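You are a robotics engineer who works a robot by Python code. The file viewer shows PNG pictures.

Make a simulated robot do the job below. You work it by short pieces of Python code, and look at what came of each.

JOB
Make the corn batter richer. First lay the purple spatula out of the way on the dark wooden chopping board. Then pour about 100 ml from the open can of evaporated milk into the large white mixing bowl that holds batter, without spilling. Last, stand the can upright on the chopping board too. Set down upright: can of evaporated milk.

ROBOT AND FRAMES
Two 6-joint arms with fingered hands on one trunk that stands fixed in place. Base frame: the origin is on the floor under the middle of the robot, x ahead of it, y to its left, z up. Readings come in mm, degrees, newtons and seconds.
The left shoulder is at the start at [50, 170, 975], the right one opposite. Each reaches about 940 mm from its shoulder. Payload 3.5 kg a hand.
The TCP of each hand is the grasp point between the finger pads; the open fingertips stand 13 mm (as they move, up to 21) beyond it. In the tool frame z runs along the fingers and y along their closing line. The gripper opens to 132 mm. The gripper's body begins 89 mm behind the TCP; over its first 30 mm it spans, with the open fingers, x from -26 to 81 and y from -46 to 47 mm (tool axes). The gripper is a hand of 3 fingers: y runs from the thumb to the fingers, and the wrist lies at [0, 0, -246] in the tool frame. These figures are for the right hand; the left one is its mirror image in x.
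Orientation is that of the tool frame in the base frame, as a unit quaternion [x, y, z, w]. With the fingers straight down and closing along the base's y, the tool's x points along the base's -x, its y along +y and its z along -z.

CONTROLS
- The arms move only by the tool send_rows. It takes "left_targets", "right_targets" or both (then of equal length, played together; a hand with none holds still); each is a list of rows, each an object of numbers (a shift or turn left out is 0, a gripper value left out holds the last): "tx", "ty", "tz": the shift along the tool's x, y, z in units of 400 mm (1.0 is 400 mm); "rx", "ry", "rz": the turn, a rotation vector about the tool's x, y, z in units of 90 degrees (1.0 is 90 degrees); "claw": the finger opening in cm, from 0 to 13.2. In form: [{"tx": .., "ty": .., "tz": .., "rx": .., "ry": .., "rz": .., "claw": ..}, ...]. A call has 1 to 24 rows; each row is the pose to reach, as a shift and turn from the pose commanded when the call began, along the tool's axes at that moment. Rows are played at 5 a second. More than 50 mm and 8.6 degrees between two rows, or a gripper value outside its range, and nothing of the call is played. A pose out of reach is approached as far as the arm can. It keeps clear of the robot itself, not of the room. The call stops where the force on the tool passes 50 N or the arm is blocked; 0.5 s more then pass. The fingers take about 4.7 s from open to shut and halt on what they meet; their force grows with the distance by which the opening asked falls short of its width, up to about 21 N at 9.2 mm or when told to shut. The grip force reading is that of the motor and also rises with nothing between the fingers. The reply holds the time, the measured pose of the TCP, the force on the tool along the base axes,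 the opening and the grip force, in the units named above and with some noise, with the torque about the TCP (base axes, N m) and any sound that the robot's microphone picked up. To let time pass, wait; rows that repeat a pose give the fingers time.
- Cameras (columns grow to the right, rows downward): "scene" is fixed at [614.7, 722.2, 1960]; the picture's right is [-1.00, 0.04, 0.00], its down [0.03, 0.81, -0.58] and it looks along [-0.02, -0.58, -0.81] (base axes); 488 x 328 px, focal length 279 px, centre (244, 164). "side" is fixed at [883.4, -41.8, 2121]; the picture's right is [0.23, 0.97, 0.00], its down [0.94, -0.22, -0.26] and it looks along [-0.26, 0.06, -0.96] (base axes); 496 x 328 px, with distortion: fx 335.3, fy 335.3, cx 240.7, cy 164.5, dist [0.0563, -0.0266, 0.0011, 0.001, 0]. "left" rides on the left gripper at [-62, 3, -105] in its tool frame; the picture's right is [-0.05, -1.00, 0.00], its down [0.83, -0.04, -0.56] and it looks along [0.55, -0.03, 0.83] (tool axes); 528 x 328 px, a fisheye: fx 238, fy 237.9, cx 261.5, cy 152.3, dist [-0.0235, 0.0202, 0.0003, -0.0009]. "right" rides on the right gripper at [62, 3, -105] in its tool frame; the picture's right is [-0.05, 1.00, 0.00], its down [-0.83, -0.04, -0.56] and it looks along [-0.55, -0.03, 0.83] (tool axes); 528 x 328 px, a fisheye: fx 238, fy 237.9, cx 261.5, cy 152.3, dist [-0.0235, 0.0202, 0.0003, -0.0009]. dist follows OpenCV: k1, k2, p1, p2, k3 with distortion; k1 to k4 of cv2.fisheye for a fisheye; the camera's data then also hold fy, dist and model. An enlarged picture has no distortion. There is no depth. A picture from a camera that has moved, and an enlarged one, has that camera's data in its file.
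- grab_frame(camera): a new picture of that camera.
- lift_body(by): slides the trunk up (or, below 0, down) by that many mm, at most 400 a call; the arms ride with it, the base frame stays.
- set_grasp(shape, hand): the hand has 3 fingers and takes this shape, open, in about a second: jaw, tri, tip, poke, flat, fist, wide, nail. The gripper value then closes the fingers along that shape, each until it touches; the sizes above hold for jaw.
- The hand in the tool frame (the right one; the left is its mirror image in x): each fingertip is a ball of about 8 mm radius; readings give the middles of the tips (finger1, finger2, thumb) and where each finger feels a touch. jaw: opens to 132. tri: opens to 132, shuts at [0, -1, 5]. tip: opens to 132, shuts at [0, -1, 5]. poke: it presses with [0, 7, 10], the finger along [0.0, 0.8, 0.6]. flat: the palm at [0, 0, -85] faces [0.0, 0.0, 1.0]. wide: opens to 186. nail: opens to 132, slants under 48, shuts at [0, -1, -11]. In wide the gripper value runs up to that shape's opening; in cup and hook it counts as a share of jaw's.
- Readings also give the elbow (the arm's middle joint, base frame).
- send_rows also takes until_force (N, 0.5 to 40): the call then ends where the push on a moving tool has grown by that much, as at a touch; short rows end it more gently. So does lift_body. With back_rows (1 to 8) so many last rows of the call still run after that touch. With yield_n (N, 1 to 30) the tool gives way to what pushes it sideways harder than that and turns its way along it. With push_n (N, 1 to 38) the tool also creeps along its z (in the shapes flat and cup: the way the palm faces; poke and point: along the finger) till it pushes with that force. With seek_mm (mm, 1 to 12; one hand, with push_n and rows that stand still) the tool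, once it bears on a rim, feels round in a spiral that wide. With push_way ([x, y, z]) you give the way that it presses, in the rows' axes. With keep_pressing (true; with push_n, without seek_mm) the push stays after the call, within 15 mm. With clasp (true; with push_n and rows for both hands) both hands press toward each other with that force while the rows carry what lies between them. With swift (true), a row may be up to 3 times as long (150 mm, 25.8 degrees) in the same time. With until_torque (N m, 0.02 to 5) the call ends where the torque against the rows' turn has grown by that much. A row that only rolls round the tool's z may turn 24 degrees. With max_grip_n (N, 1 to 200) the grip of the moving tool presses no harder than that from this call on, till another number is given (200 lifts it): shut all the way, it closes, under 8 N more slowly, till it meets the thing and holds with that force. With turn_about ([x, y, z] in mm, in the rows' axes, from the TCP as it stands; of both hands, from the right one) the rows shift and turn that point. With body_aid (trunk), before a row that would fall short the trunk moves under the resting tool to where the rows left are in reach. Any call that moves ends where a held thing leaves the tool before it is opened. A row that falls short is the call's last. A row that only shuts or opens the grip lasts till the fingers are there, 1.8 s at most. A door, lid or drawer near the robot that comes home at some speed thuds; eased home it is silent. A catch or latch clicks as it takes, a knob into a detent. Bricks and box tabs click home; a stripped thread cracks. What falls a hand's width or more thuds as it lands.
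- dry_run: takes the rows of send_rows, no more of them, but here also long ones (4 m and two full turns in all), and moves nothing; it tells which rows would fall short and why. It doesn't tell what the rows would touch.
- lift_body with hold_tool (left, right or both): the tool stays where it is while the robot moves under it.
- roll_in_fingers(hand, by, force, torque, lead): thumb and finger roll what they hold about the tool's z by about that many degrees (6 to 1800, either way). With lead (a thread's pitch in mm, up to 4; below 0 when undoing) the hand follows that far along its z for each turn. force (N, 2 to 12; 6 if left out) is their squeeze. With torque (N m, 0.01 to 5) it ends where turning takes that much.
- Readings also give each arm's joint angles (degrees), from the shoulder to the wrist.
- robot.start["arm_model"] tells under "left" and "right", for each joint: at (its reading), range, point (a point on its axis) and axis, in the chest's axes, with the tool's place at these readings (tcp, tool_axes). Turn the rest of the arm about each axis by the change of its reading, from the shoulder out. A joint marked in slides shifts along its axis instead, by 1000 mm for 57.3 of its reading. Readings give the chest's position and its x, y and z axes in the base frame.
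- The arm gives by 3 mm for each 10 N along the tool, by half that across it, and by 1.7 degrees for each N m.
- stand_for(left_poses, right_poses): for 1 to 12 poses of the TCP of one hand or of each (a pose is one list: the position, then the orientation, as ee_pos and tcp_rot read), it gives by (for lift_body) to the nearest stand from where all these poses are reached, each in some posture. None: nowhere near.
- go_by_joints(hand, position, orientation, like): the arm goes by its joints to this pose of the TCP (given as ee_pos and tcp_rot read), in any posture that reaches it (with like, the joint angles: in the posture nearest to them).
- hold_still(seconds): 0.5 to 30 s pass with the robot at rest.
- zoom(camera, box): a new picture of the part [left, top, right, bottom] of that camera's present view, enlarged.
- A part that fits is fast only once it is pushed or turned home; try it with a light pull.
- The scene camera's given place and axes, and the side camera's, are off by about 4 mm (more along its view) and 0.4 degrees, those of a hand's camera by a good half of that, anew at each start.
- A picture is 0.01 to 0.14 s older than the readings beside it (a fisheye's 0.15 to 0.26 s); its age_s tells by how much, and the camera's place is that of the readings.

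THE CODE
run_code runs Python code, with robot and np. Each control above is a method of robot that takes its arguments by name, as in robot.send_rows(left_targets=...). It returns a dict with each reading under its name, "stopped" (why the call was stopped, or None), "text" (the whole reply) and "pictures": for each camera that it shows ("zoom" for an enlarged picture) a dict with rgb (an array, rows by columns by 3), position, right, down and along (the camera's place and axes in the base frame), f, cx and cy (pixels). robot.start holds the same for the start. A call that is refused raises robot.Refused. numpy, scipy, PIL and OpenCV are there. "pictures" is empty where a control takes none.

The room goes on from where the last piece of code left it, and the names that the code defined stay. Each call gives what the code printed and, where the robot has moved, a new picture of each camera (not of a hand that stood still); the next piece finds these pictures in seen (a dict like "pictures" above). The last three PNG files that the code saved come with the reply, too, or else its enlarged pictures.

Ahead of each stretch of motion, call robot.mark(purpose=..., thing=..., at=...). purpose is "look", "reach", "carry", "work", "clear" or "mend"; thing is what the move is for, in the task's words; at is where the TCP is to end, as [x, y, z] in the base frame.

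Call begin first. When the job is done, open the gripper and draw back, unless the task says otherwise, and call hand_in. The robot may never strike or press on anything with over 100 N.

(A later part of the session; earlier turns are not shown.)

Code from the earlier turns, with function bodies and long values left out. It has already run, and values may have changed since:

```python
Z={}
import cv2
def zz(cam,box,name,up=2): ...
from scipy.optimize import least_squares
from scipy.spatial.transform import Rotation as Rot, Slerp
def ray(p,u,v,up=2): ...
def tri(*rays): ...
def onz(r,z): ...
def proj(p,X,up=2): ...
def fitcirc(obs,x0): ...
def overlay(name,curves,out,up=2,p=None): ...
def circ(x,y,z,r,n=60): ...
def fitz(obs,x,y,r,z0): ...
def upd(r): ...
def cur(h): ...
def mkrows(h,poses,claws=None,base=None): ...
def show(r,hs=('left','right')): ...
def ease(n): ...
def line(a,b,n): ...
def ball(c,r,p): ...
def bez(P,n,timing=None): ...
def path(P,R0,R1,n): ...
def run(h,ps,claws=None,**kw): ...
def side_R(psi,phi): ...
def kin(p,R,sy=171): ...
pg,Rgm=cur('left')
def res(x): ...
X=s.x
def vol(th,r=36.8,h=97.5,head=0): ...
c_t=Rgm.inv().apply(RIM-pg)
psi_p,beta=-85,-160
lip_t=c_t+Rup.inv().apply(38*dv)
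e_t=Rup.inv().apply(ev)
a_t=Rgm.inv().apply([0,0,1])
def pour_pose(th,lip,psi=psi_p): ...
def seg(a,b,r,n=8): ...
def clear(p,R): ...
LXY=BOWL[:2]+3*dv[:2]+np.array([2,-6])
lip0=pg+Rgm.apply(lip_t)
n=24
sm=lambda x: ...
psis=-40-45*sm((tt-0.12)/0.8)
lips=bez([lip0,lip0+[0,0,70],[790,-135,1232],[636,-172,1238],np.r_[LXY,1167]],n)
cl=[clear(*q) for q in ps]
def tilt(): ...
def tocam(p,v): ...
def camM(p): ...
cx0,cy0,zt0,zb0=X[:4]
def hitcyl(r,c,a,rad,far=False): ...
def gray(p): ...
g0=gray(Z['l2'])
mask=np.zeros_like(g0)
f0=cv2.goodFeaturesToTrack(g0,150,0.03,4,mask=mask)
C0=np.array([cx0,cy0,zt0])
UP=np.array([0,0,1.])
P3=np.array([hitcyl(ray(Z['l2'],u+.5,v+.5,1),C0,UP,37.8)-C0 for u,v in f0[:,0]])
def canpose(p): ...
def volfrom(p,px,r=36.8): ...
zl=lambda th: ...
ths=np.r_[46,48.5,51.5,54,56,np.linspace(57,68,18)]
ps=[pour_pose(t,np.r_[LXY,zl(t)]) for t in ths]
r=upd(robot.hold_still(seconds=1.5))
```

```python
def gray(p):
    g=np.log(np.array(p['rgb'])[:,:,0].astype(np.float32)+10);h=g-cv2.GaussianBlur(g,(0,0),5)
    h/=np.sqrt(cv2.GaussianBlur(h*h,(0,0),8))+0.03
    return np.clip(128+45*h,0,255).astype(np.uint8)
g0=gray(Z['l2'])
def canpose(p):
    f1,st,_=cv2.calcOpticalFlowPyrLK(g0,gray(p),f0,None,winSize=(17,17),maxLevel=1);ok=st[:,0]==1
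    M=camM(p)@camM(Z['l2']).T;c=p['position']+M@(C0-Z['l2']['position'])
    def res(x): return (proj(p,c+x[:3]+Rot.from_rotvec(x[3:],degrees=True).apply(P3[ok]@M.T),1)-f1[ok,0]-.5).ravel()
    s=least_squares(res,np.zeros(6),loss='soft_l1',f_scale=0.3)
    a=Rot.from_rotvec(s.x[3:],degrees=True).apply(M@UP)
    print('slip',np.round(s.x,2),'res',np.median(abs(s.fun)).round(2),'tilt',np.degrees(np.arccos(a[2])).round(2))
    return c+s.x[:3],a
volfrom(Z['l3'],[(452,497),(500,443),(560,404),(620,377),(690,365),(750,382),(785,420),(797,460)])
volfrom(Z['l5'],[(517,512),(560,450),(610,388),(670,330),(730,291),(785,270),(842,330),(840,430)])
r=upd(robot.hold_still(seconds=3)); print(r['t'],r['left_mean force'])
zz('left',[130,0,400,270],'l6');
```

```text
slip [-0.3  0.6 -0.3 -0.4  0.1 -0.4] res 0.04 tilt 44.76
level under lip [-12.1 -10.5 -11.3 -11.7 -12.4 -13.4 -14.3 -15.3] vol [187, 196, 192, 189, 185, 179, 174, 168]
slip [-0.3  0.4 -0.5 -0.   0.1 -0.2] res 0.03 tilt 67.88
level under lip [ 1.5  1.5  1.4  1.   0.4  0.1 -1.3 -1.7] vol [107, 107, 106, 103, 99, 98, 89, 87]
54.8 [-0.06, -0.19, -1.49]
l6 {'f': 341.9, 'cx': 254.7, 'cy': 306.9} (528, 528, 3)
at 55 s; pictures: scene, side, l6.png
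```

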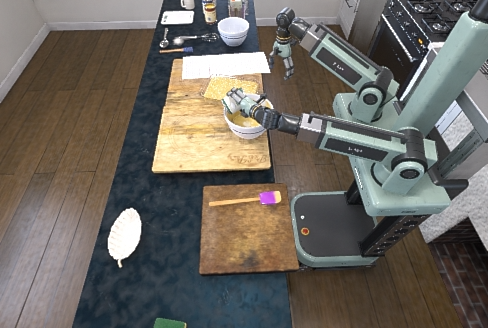

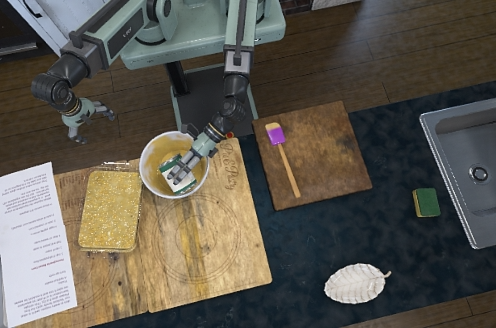

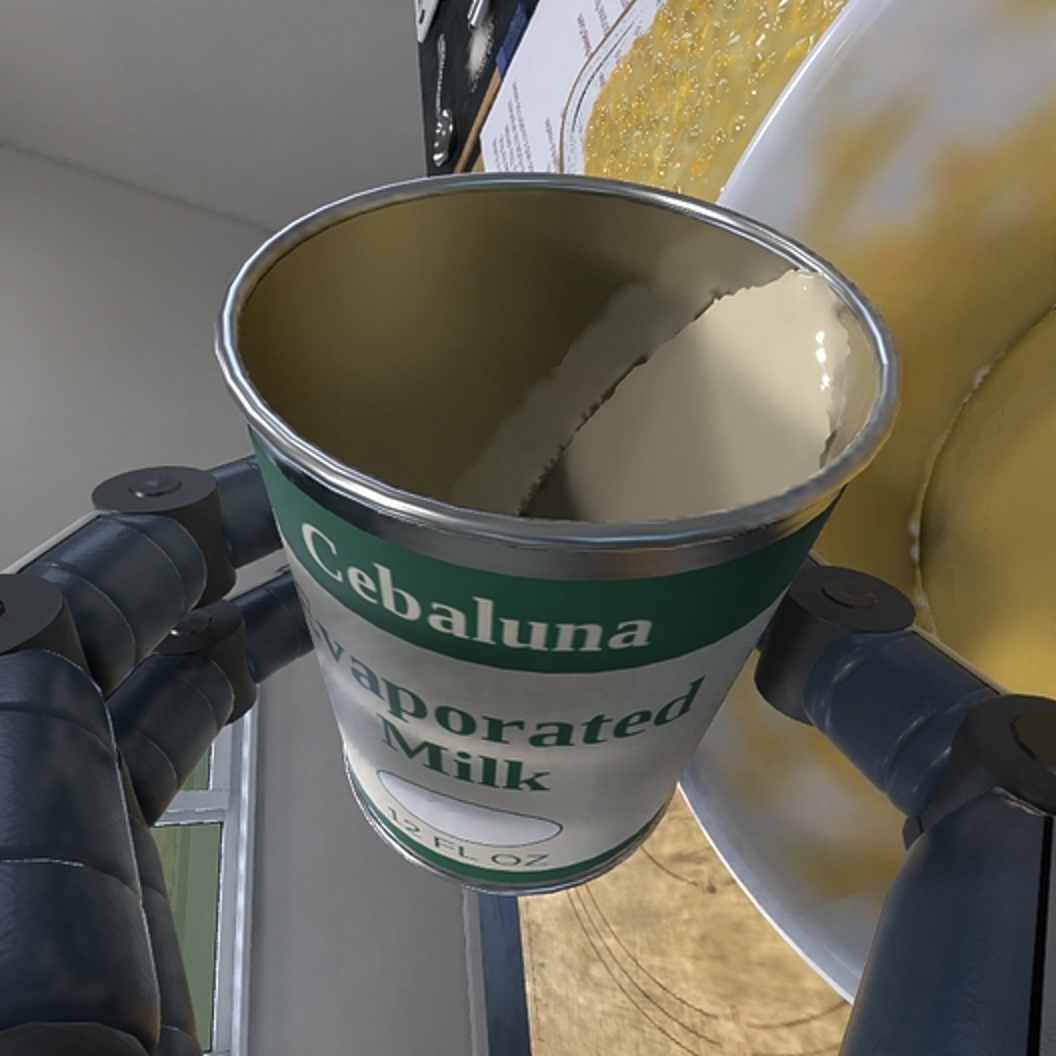

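```python
def rel_tilt(d,dz=0):
    p,R=cur('left');lip=p+R.apply(lip_t);R2=R*Rot.from_rotvec(e_t*np.radians(d))
    return lip+[0,0,dz]-R2.apply(lip_t),R2
ps=[rel_tilt(d) for d in (0.8,1.6,2.4)]
robot.mark(purpose='work',thing='can of evaporated milk',at=list(ps[-1][0]))
r=run('left',ps)
r=upd(robot.hold_still(seconds=2)); print(r['t'],r['left_mean force'],tilt())
canpose(zz('left',[130,0,400,270],'l7'));
```

```text
t 56.0 stopped None chest [0.1, -0.6, 1219.8]
{'left_ee_pos': [619.5, -171.6, 1168.7], 'left_tcp_rot': [0.749, 0.33, 0.086, 0.569], 'left_ft_force': [0.4, 0.5, -1.6], 'left_torque': [0.0, -0.01, 0.03], 'left_finger_gap': 66.0, 'left_finger_force': 16.0, 'left_shape': 'jaw', 'left_fingertips': [[-12.7, 38.2, 5.3], [11.8, 38.7, 5.1], [0.1, -45.1, 3.6]], 'left_touch': [[-11.0, 32.6, 5.0], [11.3, 33.8, 4.7], [0.6, -39.2, 4.2]], 'left_joint angles': [-18.2, 93.9, 0.0, 2.8, 57.0, -45.4, -47.6], 'left_elbow': [397.4, 56.6, 1246.3], "left joints allow a turn about the tool's z of": [120.0, -220.0]}
58.0 [-0.23, -0.12, -1.52] (70.4, array([ 561.9, -190.8, 1147.7]))
l7 {'f': 341.9, 'cx': 254.7, 'cy': 306.9} (528, 528, 3)
slip [-0.3  0.3 -0.5  0.   0.1 -0.2] res 0.03 tilt 70.26
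at 58 s; pictures: scene, left, side, l7.png
```

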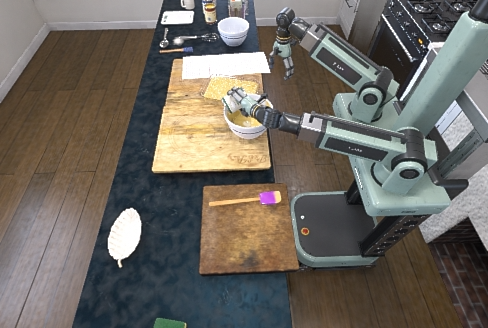

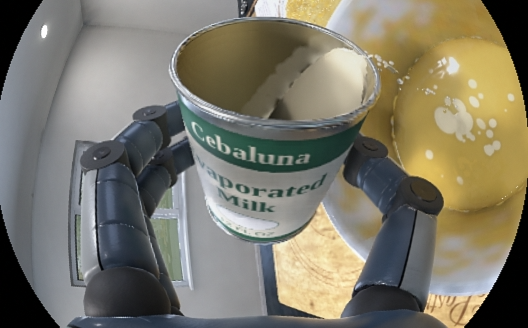

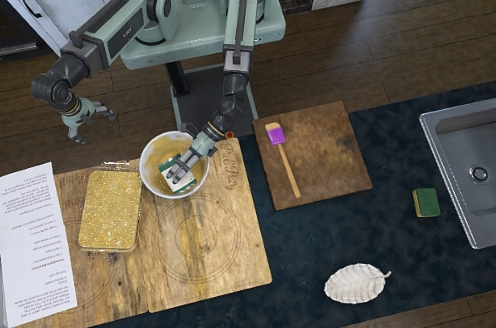

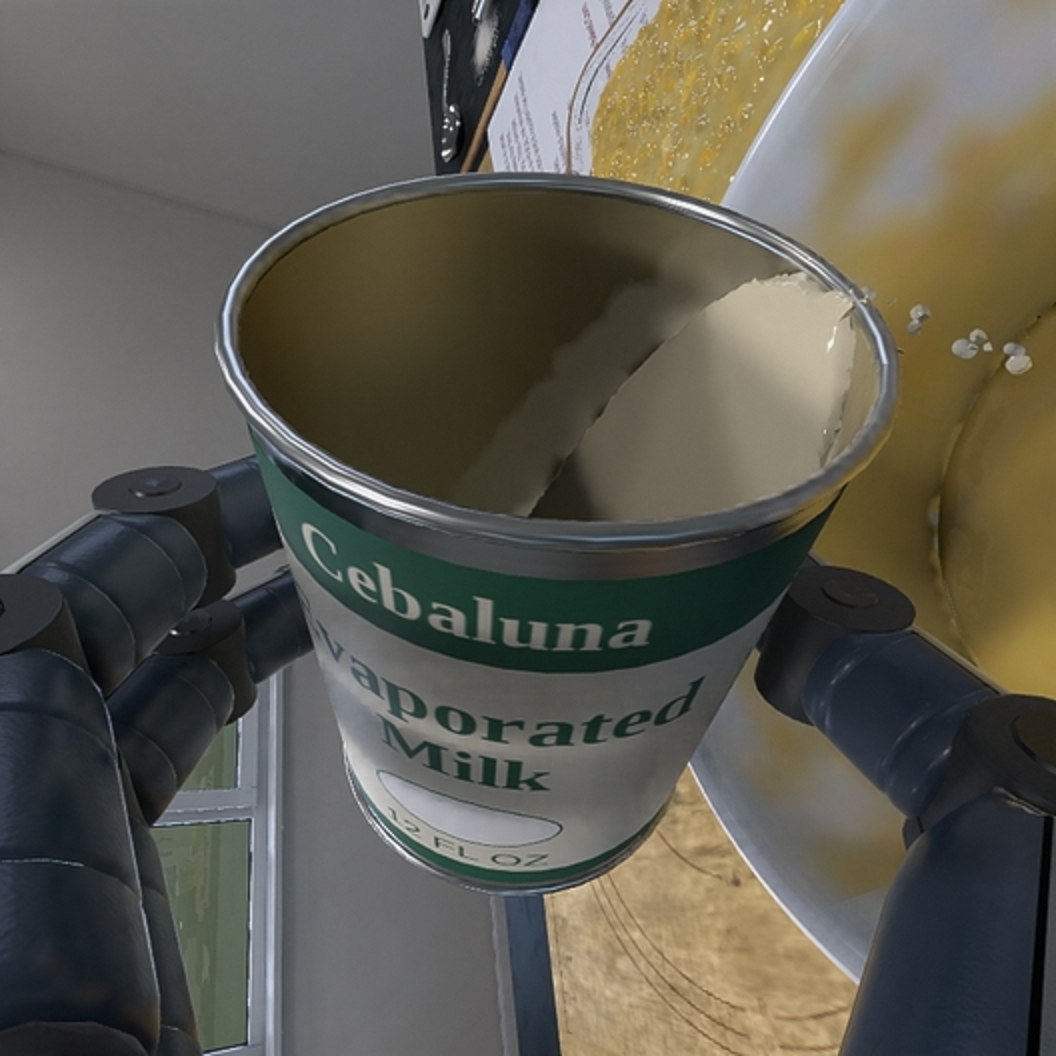

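```python
volfrom(Z['l7'],[(530,515),(570,455),(618,388),(672,335),(730,294),(785,275)])
th0,l0=tilt(); n=16
ths=th0*(1-ease(n))
zl2=lambda th: np.interp(th,[0,15,30,45,55,62,70.4],[1226,1211,1191,1170,1160,1154,1147.7])
ps=[pour_pose(t,np.r_[l0[:2]+np.array([25,22])*sm(1-t/50),zl2(t)],psi_p+22*sm(1-t/65)) for t in ths]
cl=[clear(*q) for q in ps];print(cl,[kin(*q)[1:] for q in ps]); assert min(cl)>=14
robot.mark(purpose='work',thing='can of evaporated milk',at=list(ps[-1][0]))
r=run('left',ps)
print(tilt())
canpose(zz('left',[130,0,400,270],'l8'))
p,R=cur('left');c=p+R.apply(c_t)-[5,0,5]
u,v=proj(robot.start['pictures']['side'],c,1)[0]; zz('side',[int(u-21),int(v-14),int(u+21),int(v+14)],'d14')
u,v=proj(robot.start['pictures']['scene'],c,1)[0]; zz('scene',[int(u-45),int(v-15),int(u+45),int(v+45)],'s14');
```

```text
slip [-0.3  0.3 -0.5  0.   0.1 -0.2] res 0.03 tilt 70.26
level under lip [ 1.4  1.5  1.9  1.2  0.5 -0.1] vol [91, 91, 94, 90, 85, 82]
[18, 18, 17, 17, 17, 18, 19, 21, 23, 24, 26, 26, 26, 26, 25, 25] [(472, 46), (475, 47), (479, 48), (484, 50), (488, 52), (489, 53), (488, 53), (486, 54), (483, 53), (480, 53), (477, 53), (476, 53), (475, 53), (475, 54), (475, 54), (475, 54)]
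t 61.7 stopped None chest [0.1, -0.5, 1219.8]
{'left_ee_pos': [616.5, -142.4, 1175.2], 'left_tcp_rot': [0.423, 0.688, -0.308, 0.503], 'left_ft_force': [0.0, -0.1, -1.4], 'left_torque': [0.04, 0.0, -0.02], 'left_finger_gap': 66.0, 'left_finger_force': 16.6, 'left_shape': 'jaw', 'left_fingertips': [[-12.7, 38.2, 5.3], [11.8, 38.7, 5.1], [0.1, -45.1, 3.6]], 'left_touch': [[-11.4, 33.5, 5.2], [12.1, 34.1, 4.4], [-0.4, -38.9, 3.8]], 'left_joint angles': [-12.5, 93.6, 0.0, 3.0, 65.2, -54.1, 17.9], 'left_elbow': [414.1, 86.7, 1243.1], "left joints allow a turn about the tool's z of": [190.0, -150.0]}
(0.23, array([ 585.6, -168.3, 1225.3]))
l8 {'f': 341.9, 'cx': 254.7, 'cy': 306.9} (528, 528, 3)
slip [-0.6  0.1 -0.1 -0.3 -0.1 -0.1] res 0.03 tilt 0.61
d14 {'f': 3886.3, 'cx': 915.6, 'cy': 156.5} (324, 496, 3)
s14 {'f': 1513.5, 'cx': 287.4, 'cy': 462.2} (328, 488, 3)
at 62 s; pictures: scene, left, side, l8.png, d14.png, s14.png
```

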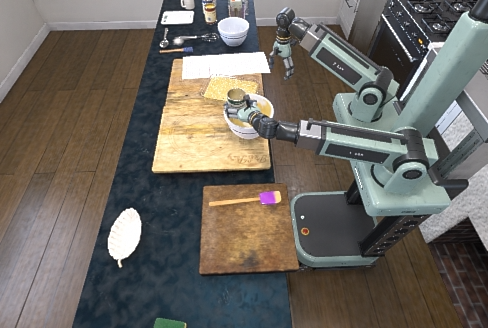

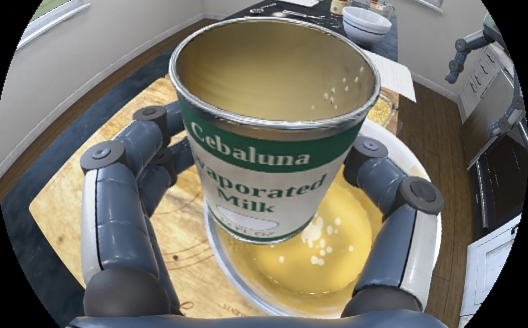

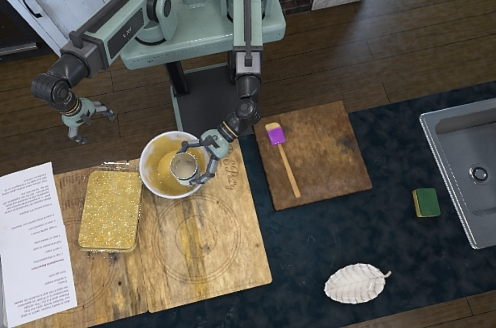

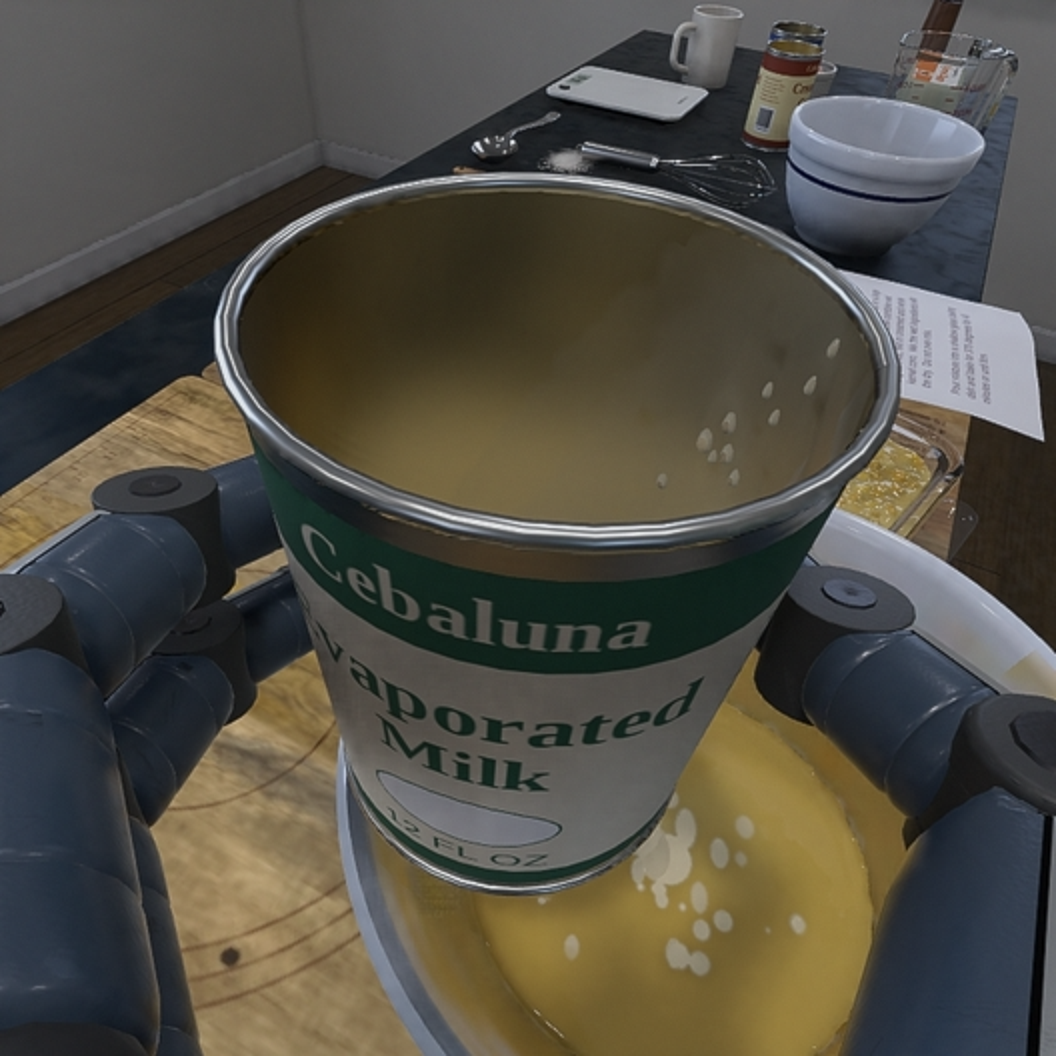

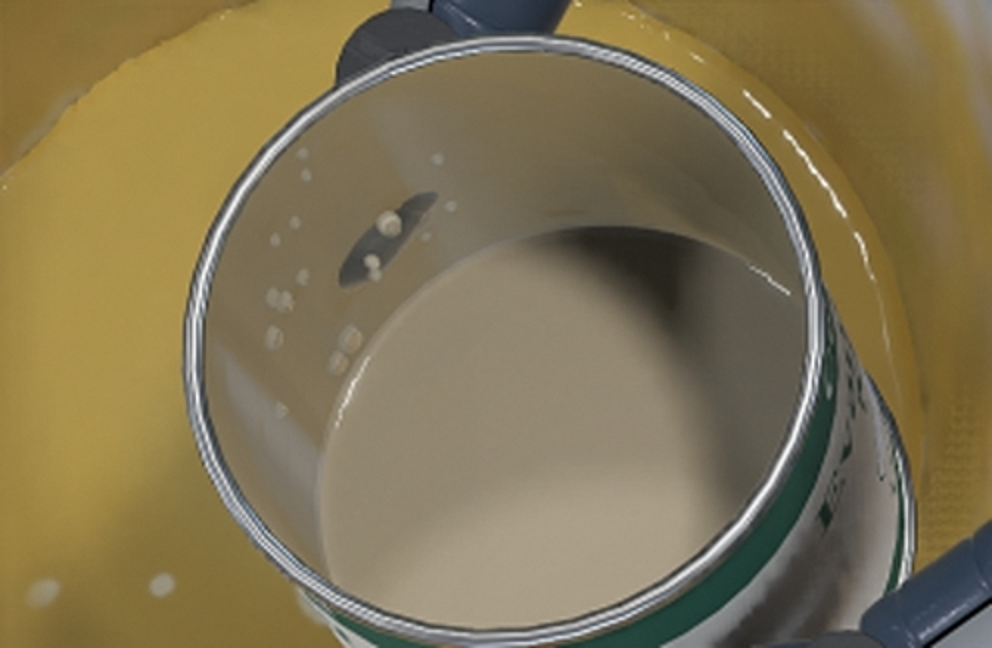

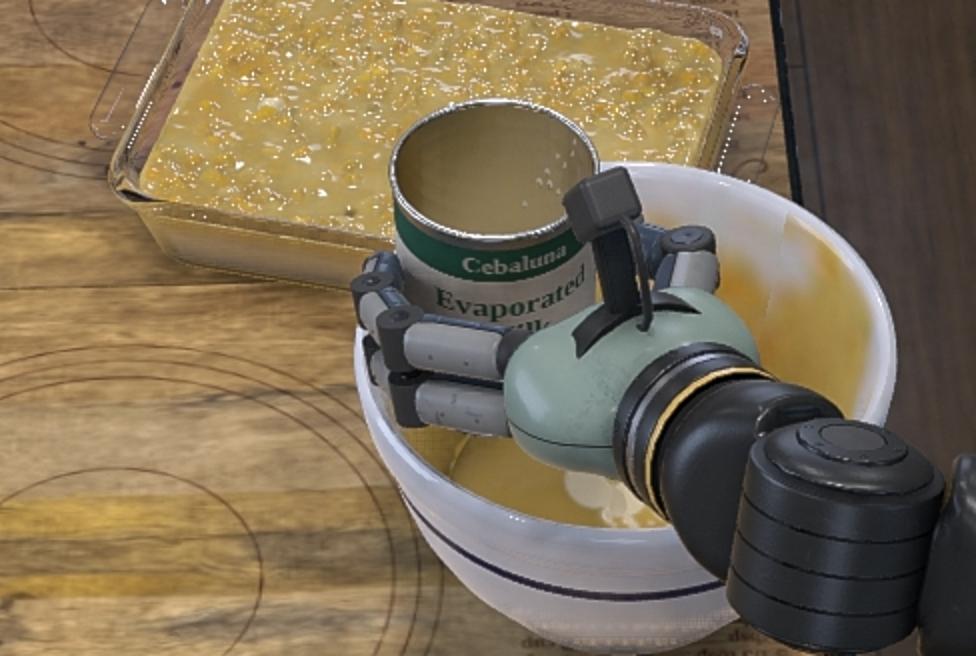

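```python
pz=Z['d14'];zt=1220.3
top=[ray(pz,*q) for q in [(182,350),(826,325),(510,34),(500,647),(290,116),(735,112),(260,552)]]
s=least_squares(lambda x:[np.linalg.norm(onz(r,zt)[:2]-x[:2])-x[2] for r in top],[610,-140,38.4]);print(s.x,s.fun)
zm,f=fitz([ray(pz,*q) for q in [(318,500),(335,405),(380,330),(450,264),(530,233),(610,226),(700,240),(785,290)]],s.x[0],s.x[1],36.5,1145)
zb,f2=fitz([ray(pz,*q) for q in [(917,520),(903,440),(876,385)]],s.x[0],s.x[1],38.4,1120)
print('depth',zt-zm,f,'bottom',zt-zb,f2,'poured ml',np.pi*36.5**2*(zt-zm-50.9)/1000)
```

```text
[ 609.2 -141.7   38.5] [ 0.1  0.1 -0.5 -0.2  0.2  0.2  0.1]
depth [76.8] [ 0.2  0.5  0.3  0.7 -0.  -0.7 -0.7 -1.1] bottom [99.] [-0.1 -0.2 -0.4] poured ml [108.4]
at 62 s; pictures: none, as the robot has not moved
```

```python
p,R=cur('left')
T=np.array([655,335,1004.])
ps=path([p,[645,-40,1180],[690,150,1160],[655,335,1090],T+[0,0,10]],R,Rgm,23)
print([clear(*q) for q in ps],[kin(*q)[1:] for q in ps])
assert min(kin(*q)[1] for q in ps)>435
robot.mark(purpose='carry',thing='can of evaporated milk',at=list(T))
r=run('left',ps)
assert not r['stopped']
p,R=cur('left')
r=run('left',[(p+[0,0,-2*i],R) for i in range(1,10)],until_force=3)
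print(tilt())
canpose(zz('left',[130,0,400,270],'l9'))
zz('scene',[180,180,320,280],'s15');
```

```text
[25, 25, 25, 26, 26, 25, 34, 58, 88, 121, 155, 186, 217, 248, 277, 304, 326, 345, 357, 365, 369, 371, 372] [(474, 54), (473, 55), (473, 55), (472, 56), (472, 58), (472, 59), (474, 61), (476, 63), (480, 65), (485, 66), (490, 68), (497, 70), (503, 71), (510, 73), (517, 74), (524, 75), (531, 75), (537, 76), (541, 75), (544, 75), (546, 74), (546, 73), (547, 73)]
t 66.9 stopped None chest [-0.0, 0.1, 1219.8]
{'left_ee_pos': [655.3, 335.2, 1012.9], 'left_tcp_rot': [0.276, 0.759, -0.204, 0.553], 'left_ft_force': [0.0, -0.2, -1.1], 'left_torque': [0.04, -0.01, 0.04], 'left_finger_gap': 66.0, 'left_finger_force': 16.1, 'left_shape': 'jaw', 'left_fingertips': [[-12.7, 38.2, 5.3], [11.8, 38.7, 5.1], [0.1, -45.1, 3.6]], 'left_touch': [[-11.5, 33.2, 4.6], [12.4, 34.1, 4.8], [-0.2, -39.1, 4.2]], 'left_joint angles': [36.6, 76.0, 0.0, 7.3, 75.3, -73.6, -9.5], 'left_elbow': [397.7, 430.8, 1112.0], "left joints allow a turn about the tool's z of": [160.0, -180.0]}
t 68.6 stopped stopped in row 6 (left hand): the force on the tool changed by as much as was asked; the commanded pose now lies on the row's line, as far along as the tool got chest [-0.0, 0.1, 1219.8]
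{'left_ee_pos': [655.0, 335.9, 1006.2], 'left_tcp_rot': [0.276, 0.759, -0.204, 0.553], 'left_ft_force': [0.2, 0.4, 0.1], 'left_torque': [0.06, -0.03, 0.0], 'left_finger_gap': 65.9, 'left_finger_force': 16.3, 'left_shape': 'jaw', 'left_fingertips': [[-12.7, 38.2, 5.3], [11.8, 38.7, 5.1], [0.1, -45.1, 3.6]], 'left_touch': [[-10.8, 32.4, 5.2], [12.6, 34.4, 4.6], [1.1, -39.3, 4.1]], 'left_joint angles': [36.6, 75.3, 0.0, 7.4, 75.5, -73.3, -10.3], 'left_elbow': [401.5, 430.2, 1107.9], "left joints allow a turn about the tool's z of": [160.0, -180.0]}
{'stopped in row 6 (left hand)': "the force on the tool changed by as much as was asked; the commanded pose now lies on the row's line, as far along as the tool got"}
(0.13, array([ 636.9,  300.2, 1056.6]))
l9 {'f': 341.9, 'cx': 254.7, 'cy': 306.9} (528, 528, 3)
slip [-0.4 -0.3  0.1  0.  -0.  -0.2] res 0.02 tilt 0.12
s15 {'f': 915.5, 'cx': 224.3, 'cy': -52.5} (328, 488, 3)
at 69 s; pictures: scene, left, side, l9.png, s15.png
```

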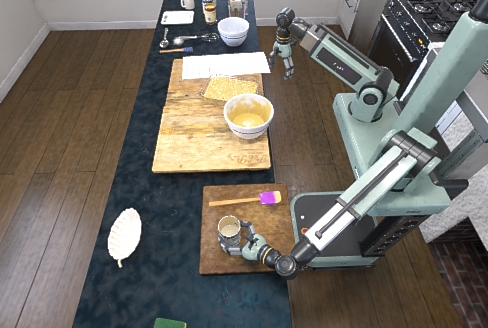

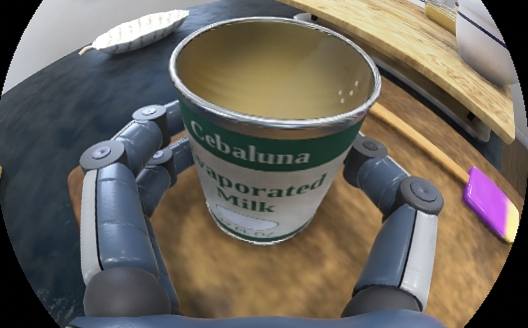

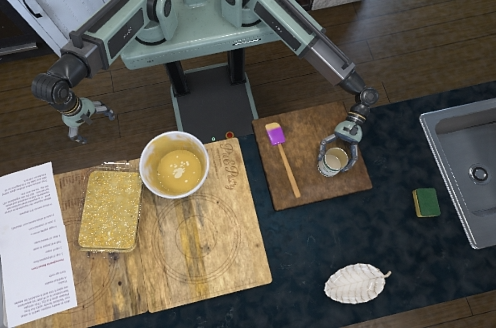

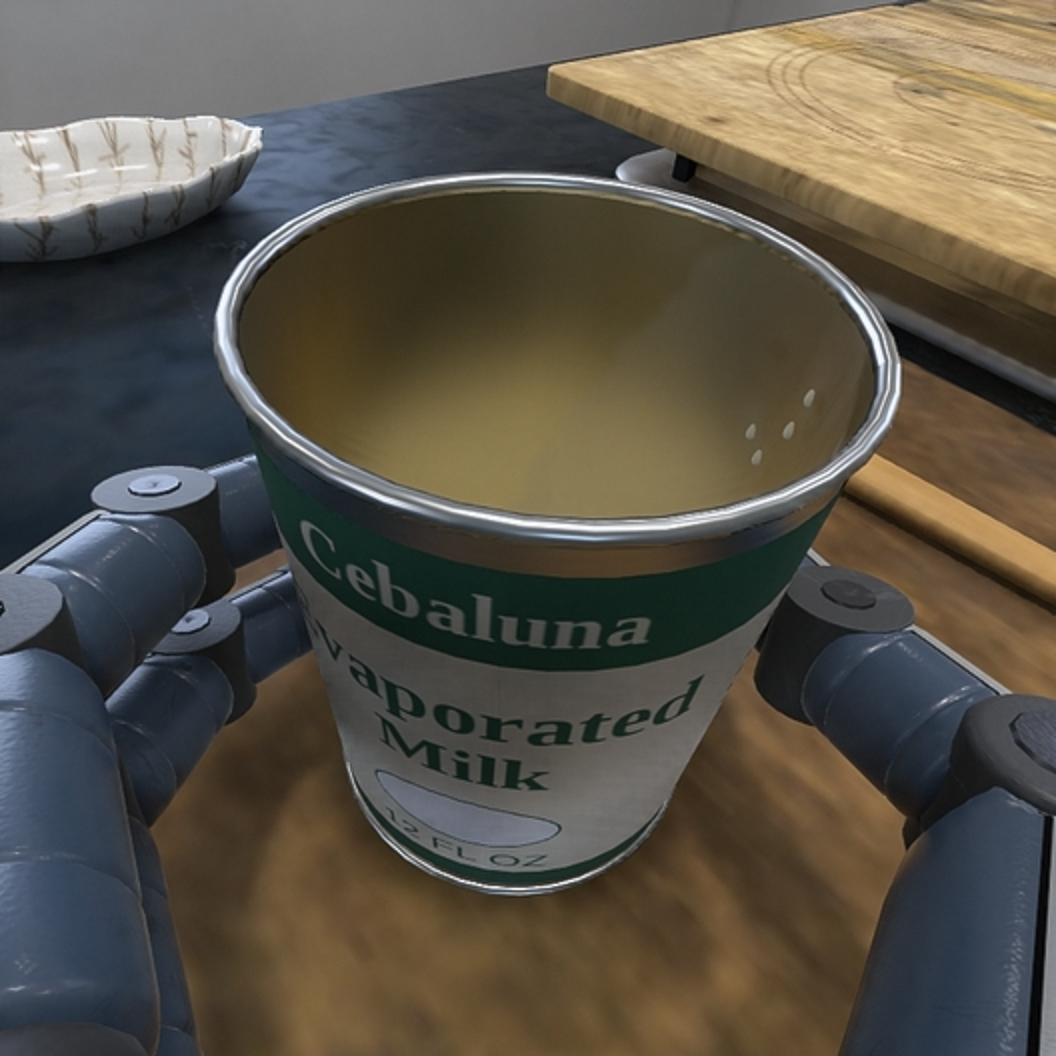

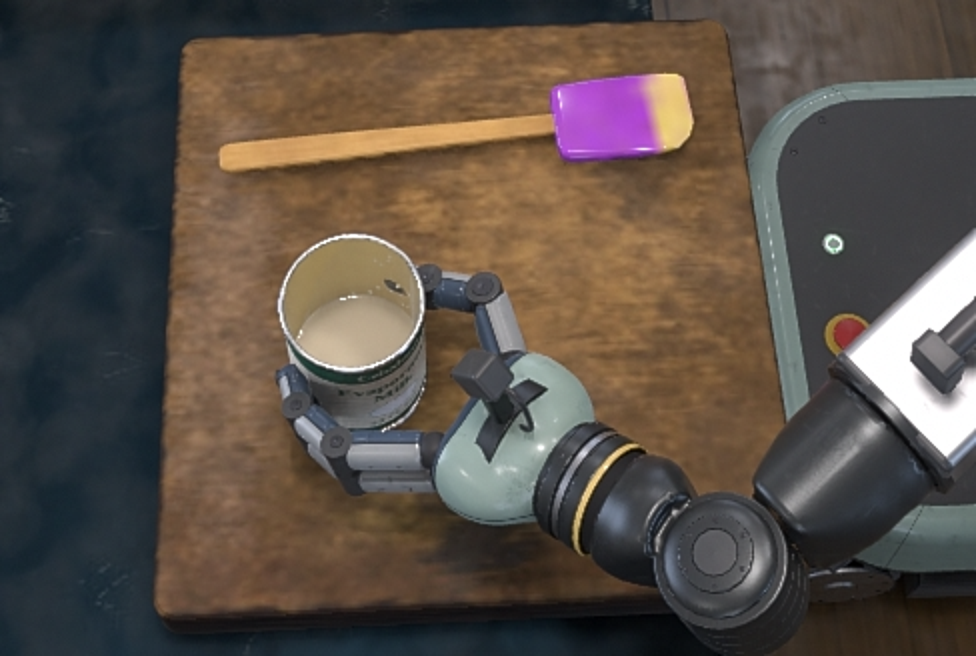

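```python
p,R=cur('left');z=R.apply([0,0,1])
end=p-150*z+[0,0,50]
robot.mark(purpose='clear',thing='can of evaporated milk',at=list(end))
r=run('left',[(p,R)],11.2)
assert r['left_finger_gap']>100
r=run('left',path([p,p-90*z,end],R,R,10),13.2)
zz('scene',[180,180,320,280],'s16')
zz('scene',[207,212,255,250],'s17')
zz('side',[70,95,390,310],'d15');
```

```text
t 70.0 stopped None chest [-0.1, 0.1, 1219.8]
{'left_ee_pos': [654.9, 335.9, 1006.2], 'left_tcp_rot': [0.277, 0.759, -0.205, 0.552], 'left_ft_force': [1.1, 0.3, -0.2], 'left_mean force': [0.05, 0.09, 0.18], 'left_torque': [0.0, 0.0, 0.0], 'left_finger_gap': 111.0, 'left_finger_force': 0.1, 'left_shape': 'jaw', 'left_fingertips': [[-12.0, 63.7, 5.2], [12.0, 64.3, 4.6], [-0.1, -64.9, 4.1]], 'left_joint angles': [36.6, 75.3, 0.0, 7.4, 75.4, -73.4, -10.2], 'left_elbow': [401.5, 430.2, 1107.9], "left joints allow a turn about the tool's z of": [160.0, -180.0]}
t 73.4 stopped None chest [-1.1, -0.1, 1219.8]
{'left_ee_pos': [546.7, 424.8, 1100.6], 'left_tcp_rot': [0.274, 0.76, -0.203, 0.553], 'left_ft_force': [-1.0, 0.2, 0.9], 'left_torque': [-0.02, -0.02, 0.02], 'left_finger_gap': 132.0, 'left_finger_force': 0.1, 'left_shape': 'jaw', 'left_fingertips': [[-11.2, 73.2, 5.2], [12.2, 74.1, 4.9], [0.4, -75.4, 4.2]], 'left_joint angles': [52.1, 85.1, 0.0, 5.5, 72.1, -90.4, -5.0], 'left_elbow': [305.3, 497.9, 1188.9], "left joints allow a turn about the tool's z of": [160.0, -170.0]}
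s16 {'f': 915.5, 'cx': 224.3, 'cy': -52.5} (328, 488, 3)
s17 {'f': 2409.3, 'cx': 356.2, 'cy': -414.3} (328, 488, 3)
d15 {'f': 509.8, 'cx': 264.0, 'cy': 105.4} (324, 496, 3)
at 73 s; pictures: scene, left, side, s16.png, s17.png, d15.png
```

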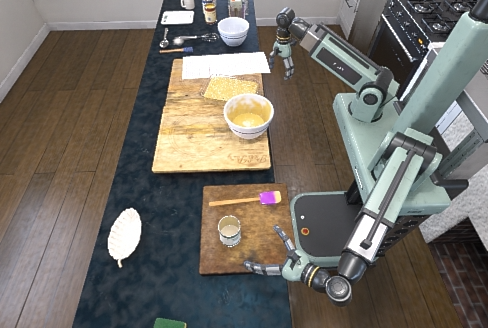

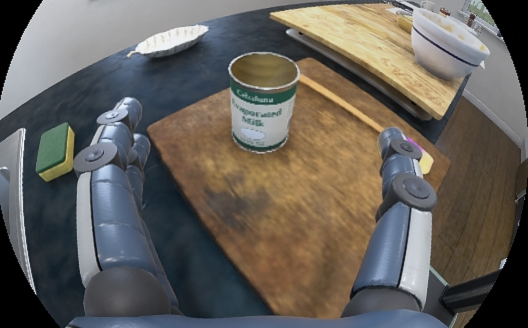

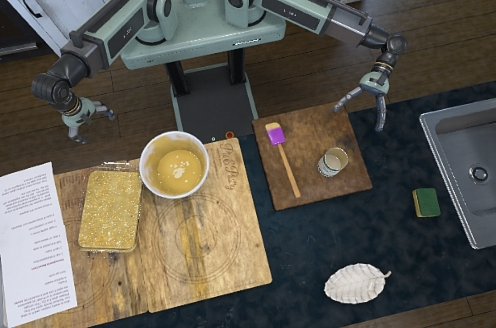

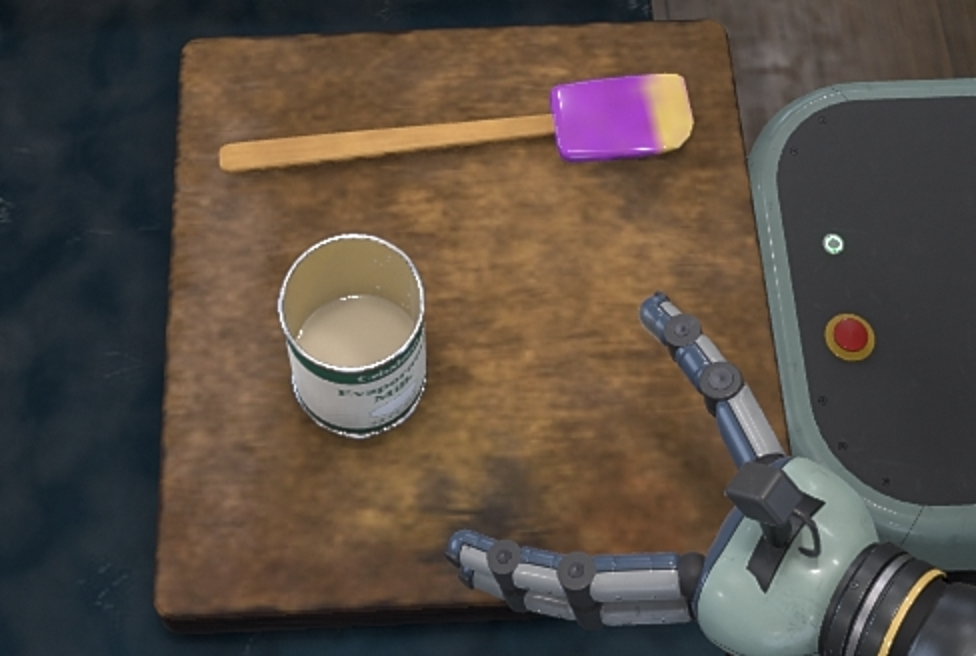

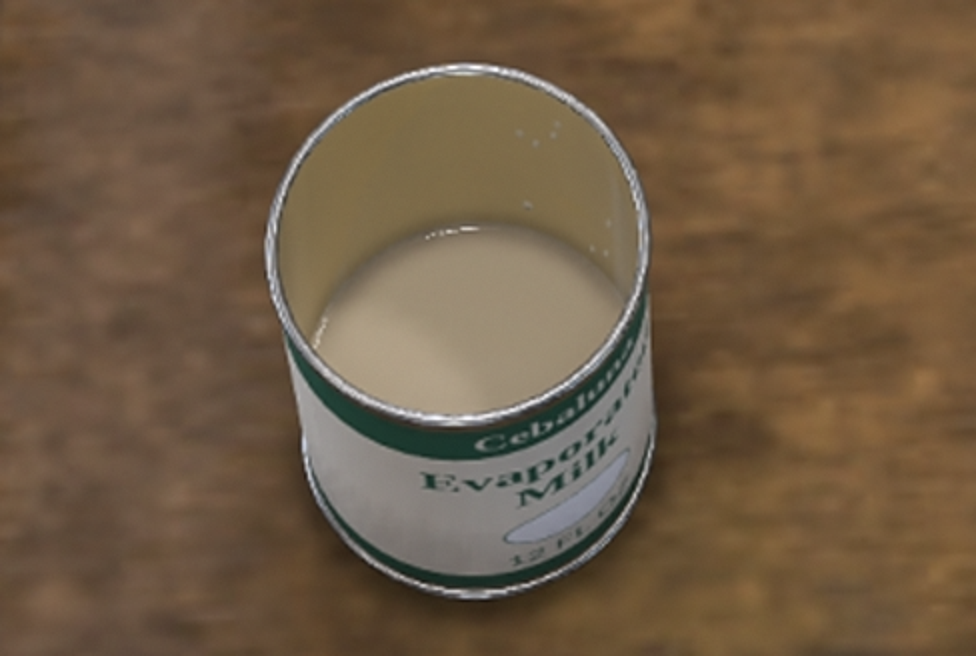

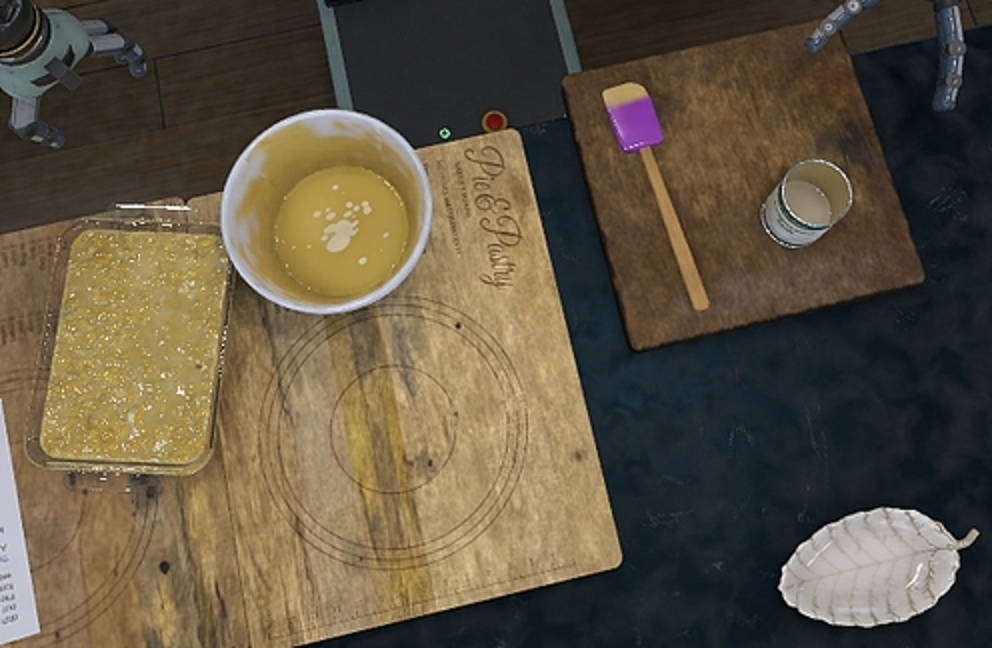

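```python
pz=Z['s17'];zt=1050.
top=[ray(pz,*q) for q in [(264,252),(652,238),(465,62),(450,428),(325,120),(590,110),(320,374),(595,370)]]
s=least_squares(lambda x:[np.linalg.norm(onz(r,zt)[:2]-x[:2])-x[2] for r in top],[650,335,38.4]);print(s.x,s.fun)
zm,f=fitz([ray(pz,*q) for q in [(318,322),(350,275),(410,236),(475,224),(540,232),(590,258),(625,295)]],s.x[0],s.x[1],36.5,975)
zb,f2=fitz([ray(pz,*q) for q in [(475,602),(380,575),(575,570)]],s.x[0],s.x[1],38.4,950)
print('depth',zt-zm,f,'bottom',zt-zb,f2,'poured ml',np.pi*36.5**2*(zt-zm-50.9)/1000)
```

```text
[649.4 335.7  38.6] [ 0.3  0.1  0.3  0.1 -0.3 -0.2 -0.3 -0. ]
depth [75.4] [-0.1  0.  -0.3 -0.7  0.   0.6  1. ] bottom [101.1] [ 0.2  0.  -0.2] poured ml [102.6]
at 73 s; pictures: none, as the robot has not moved
```

Request:
hand_in()

```text
Handed in.
```

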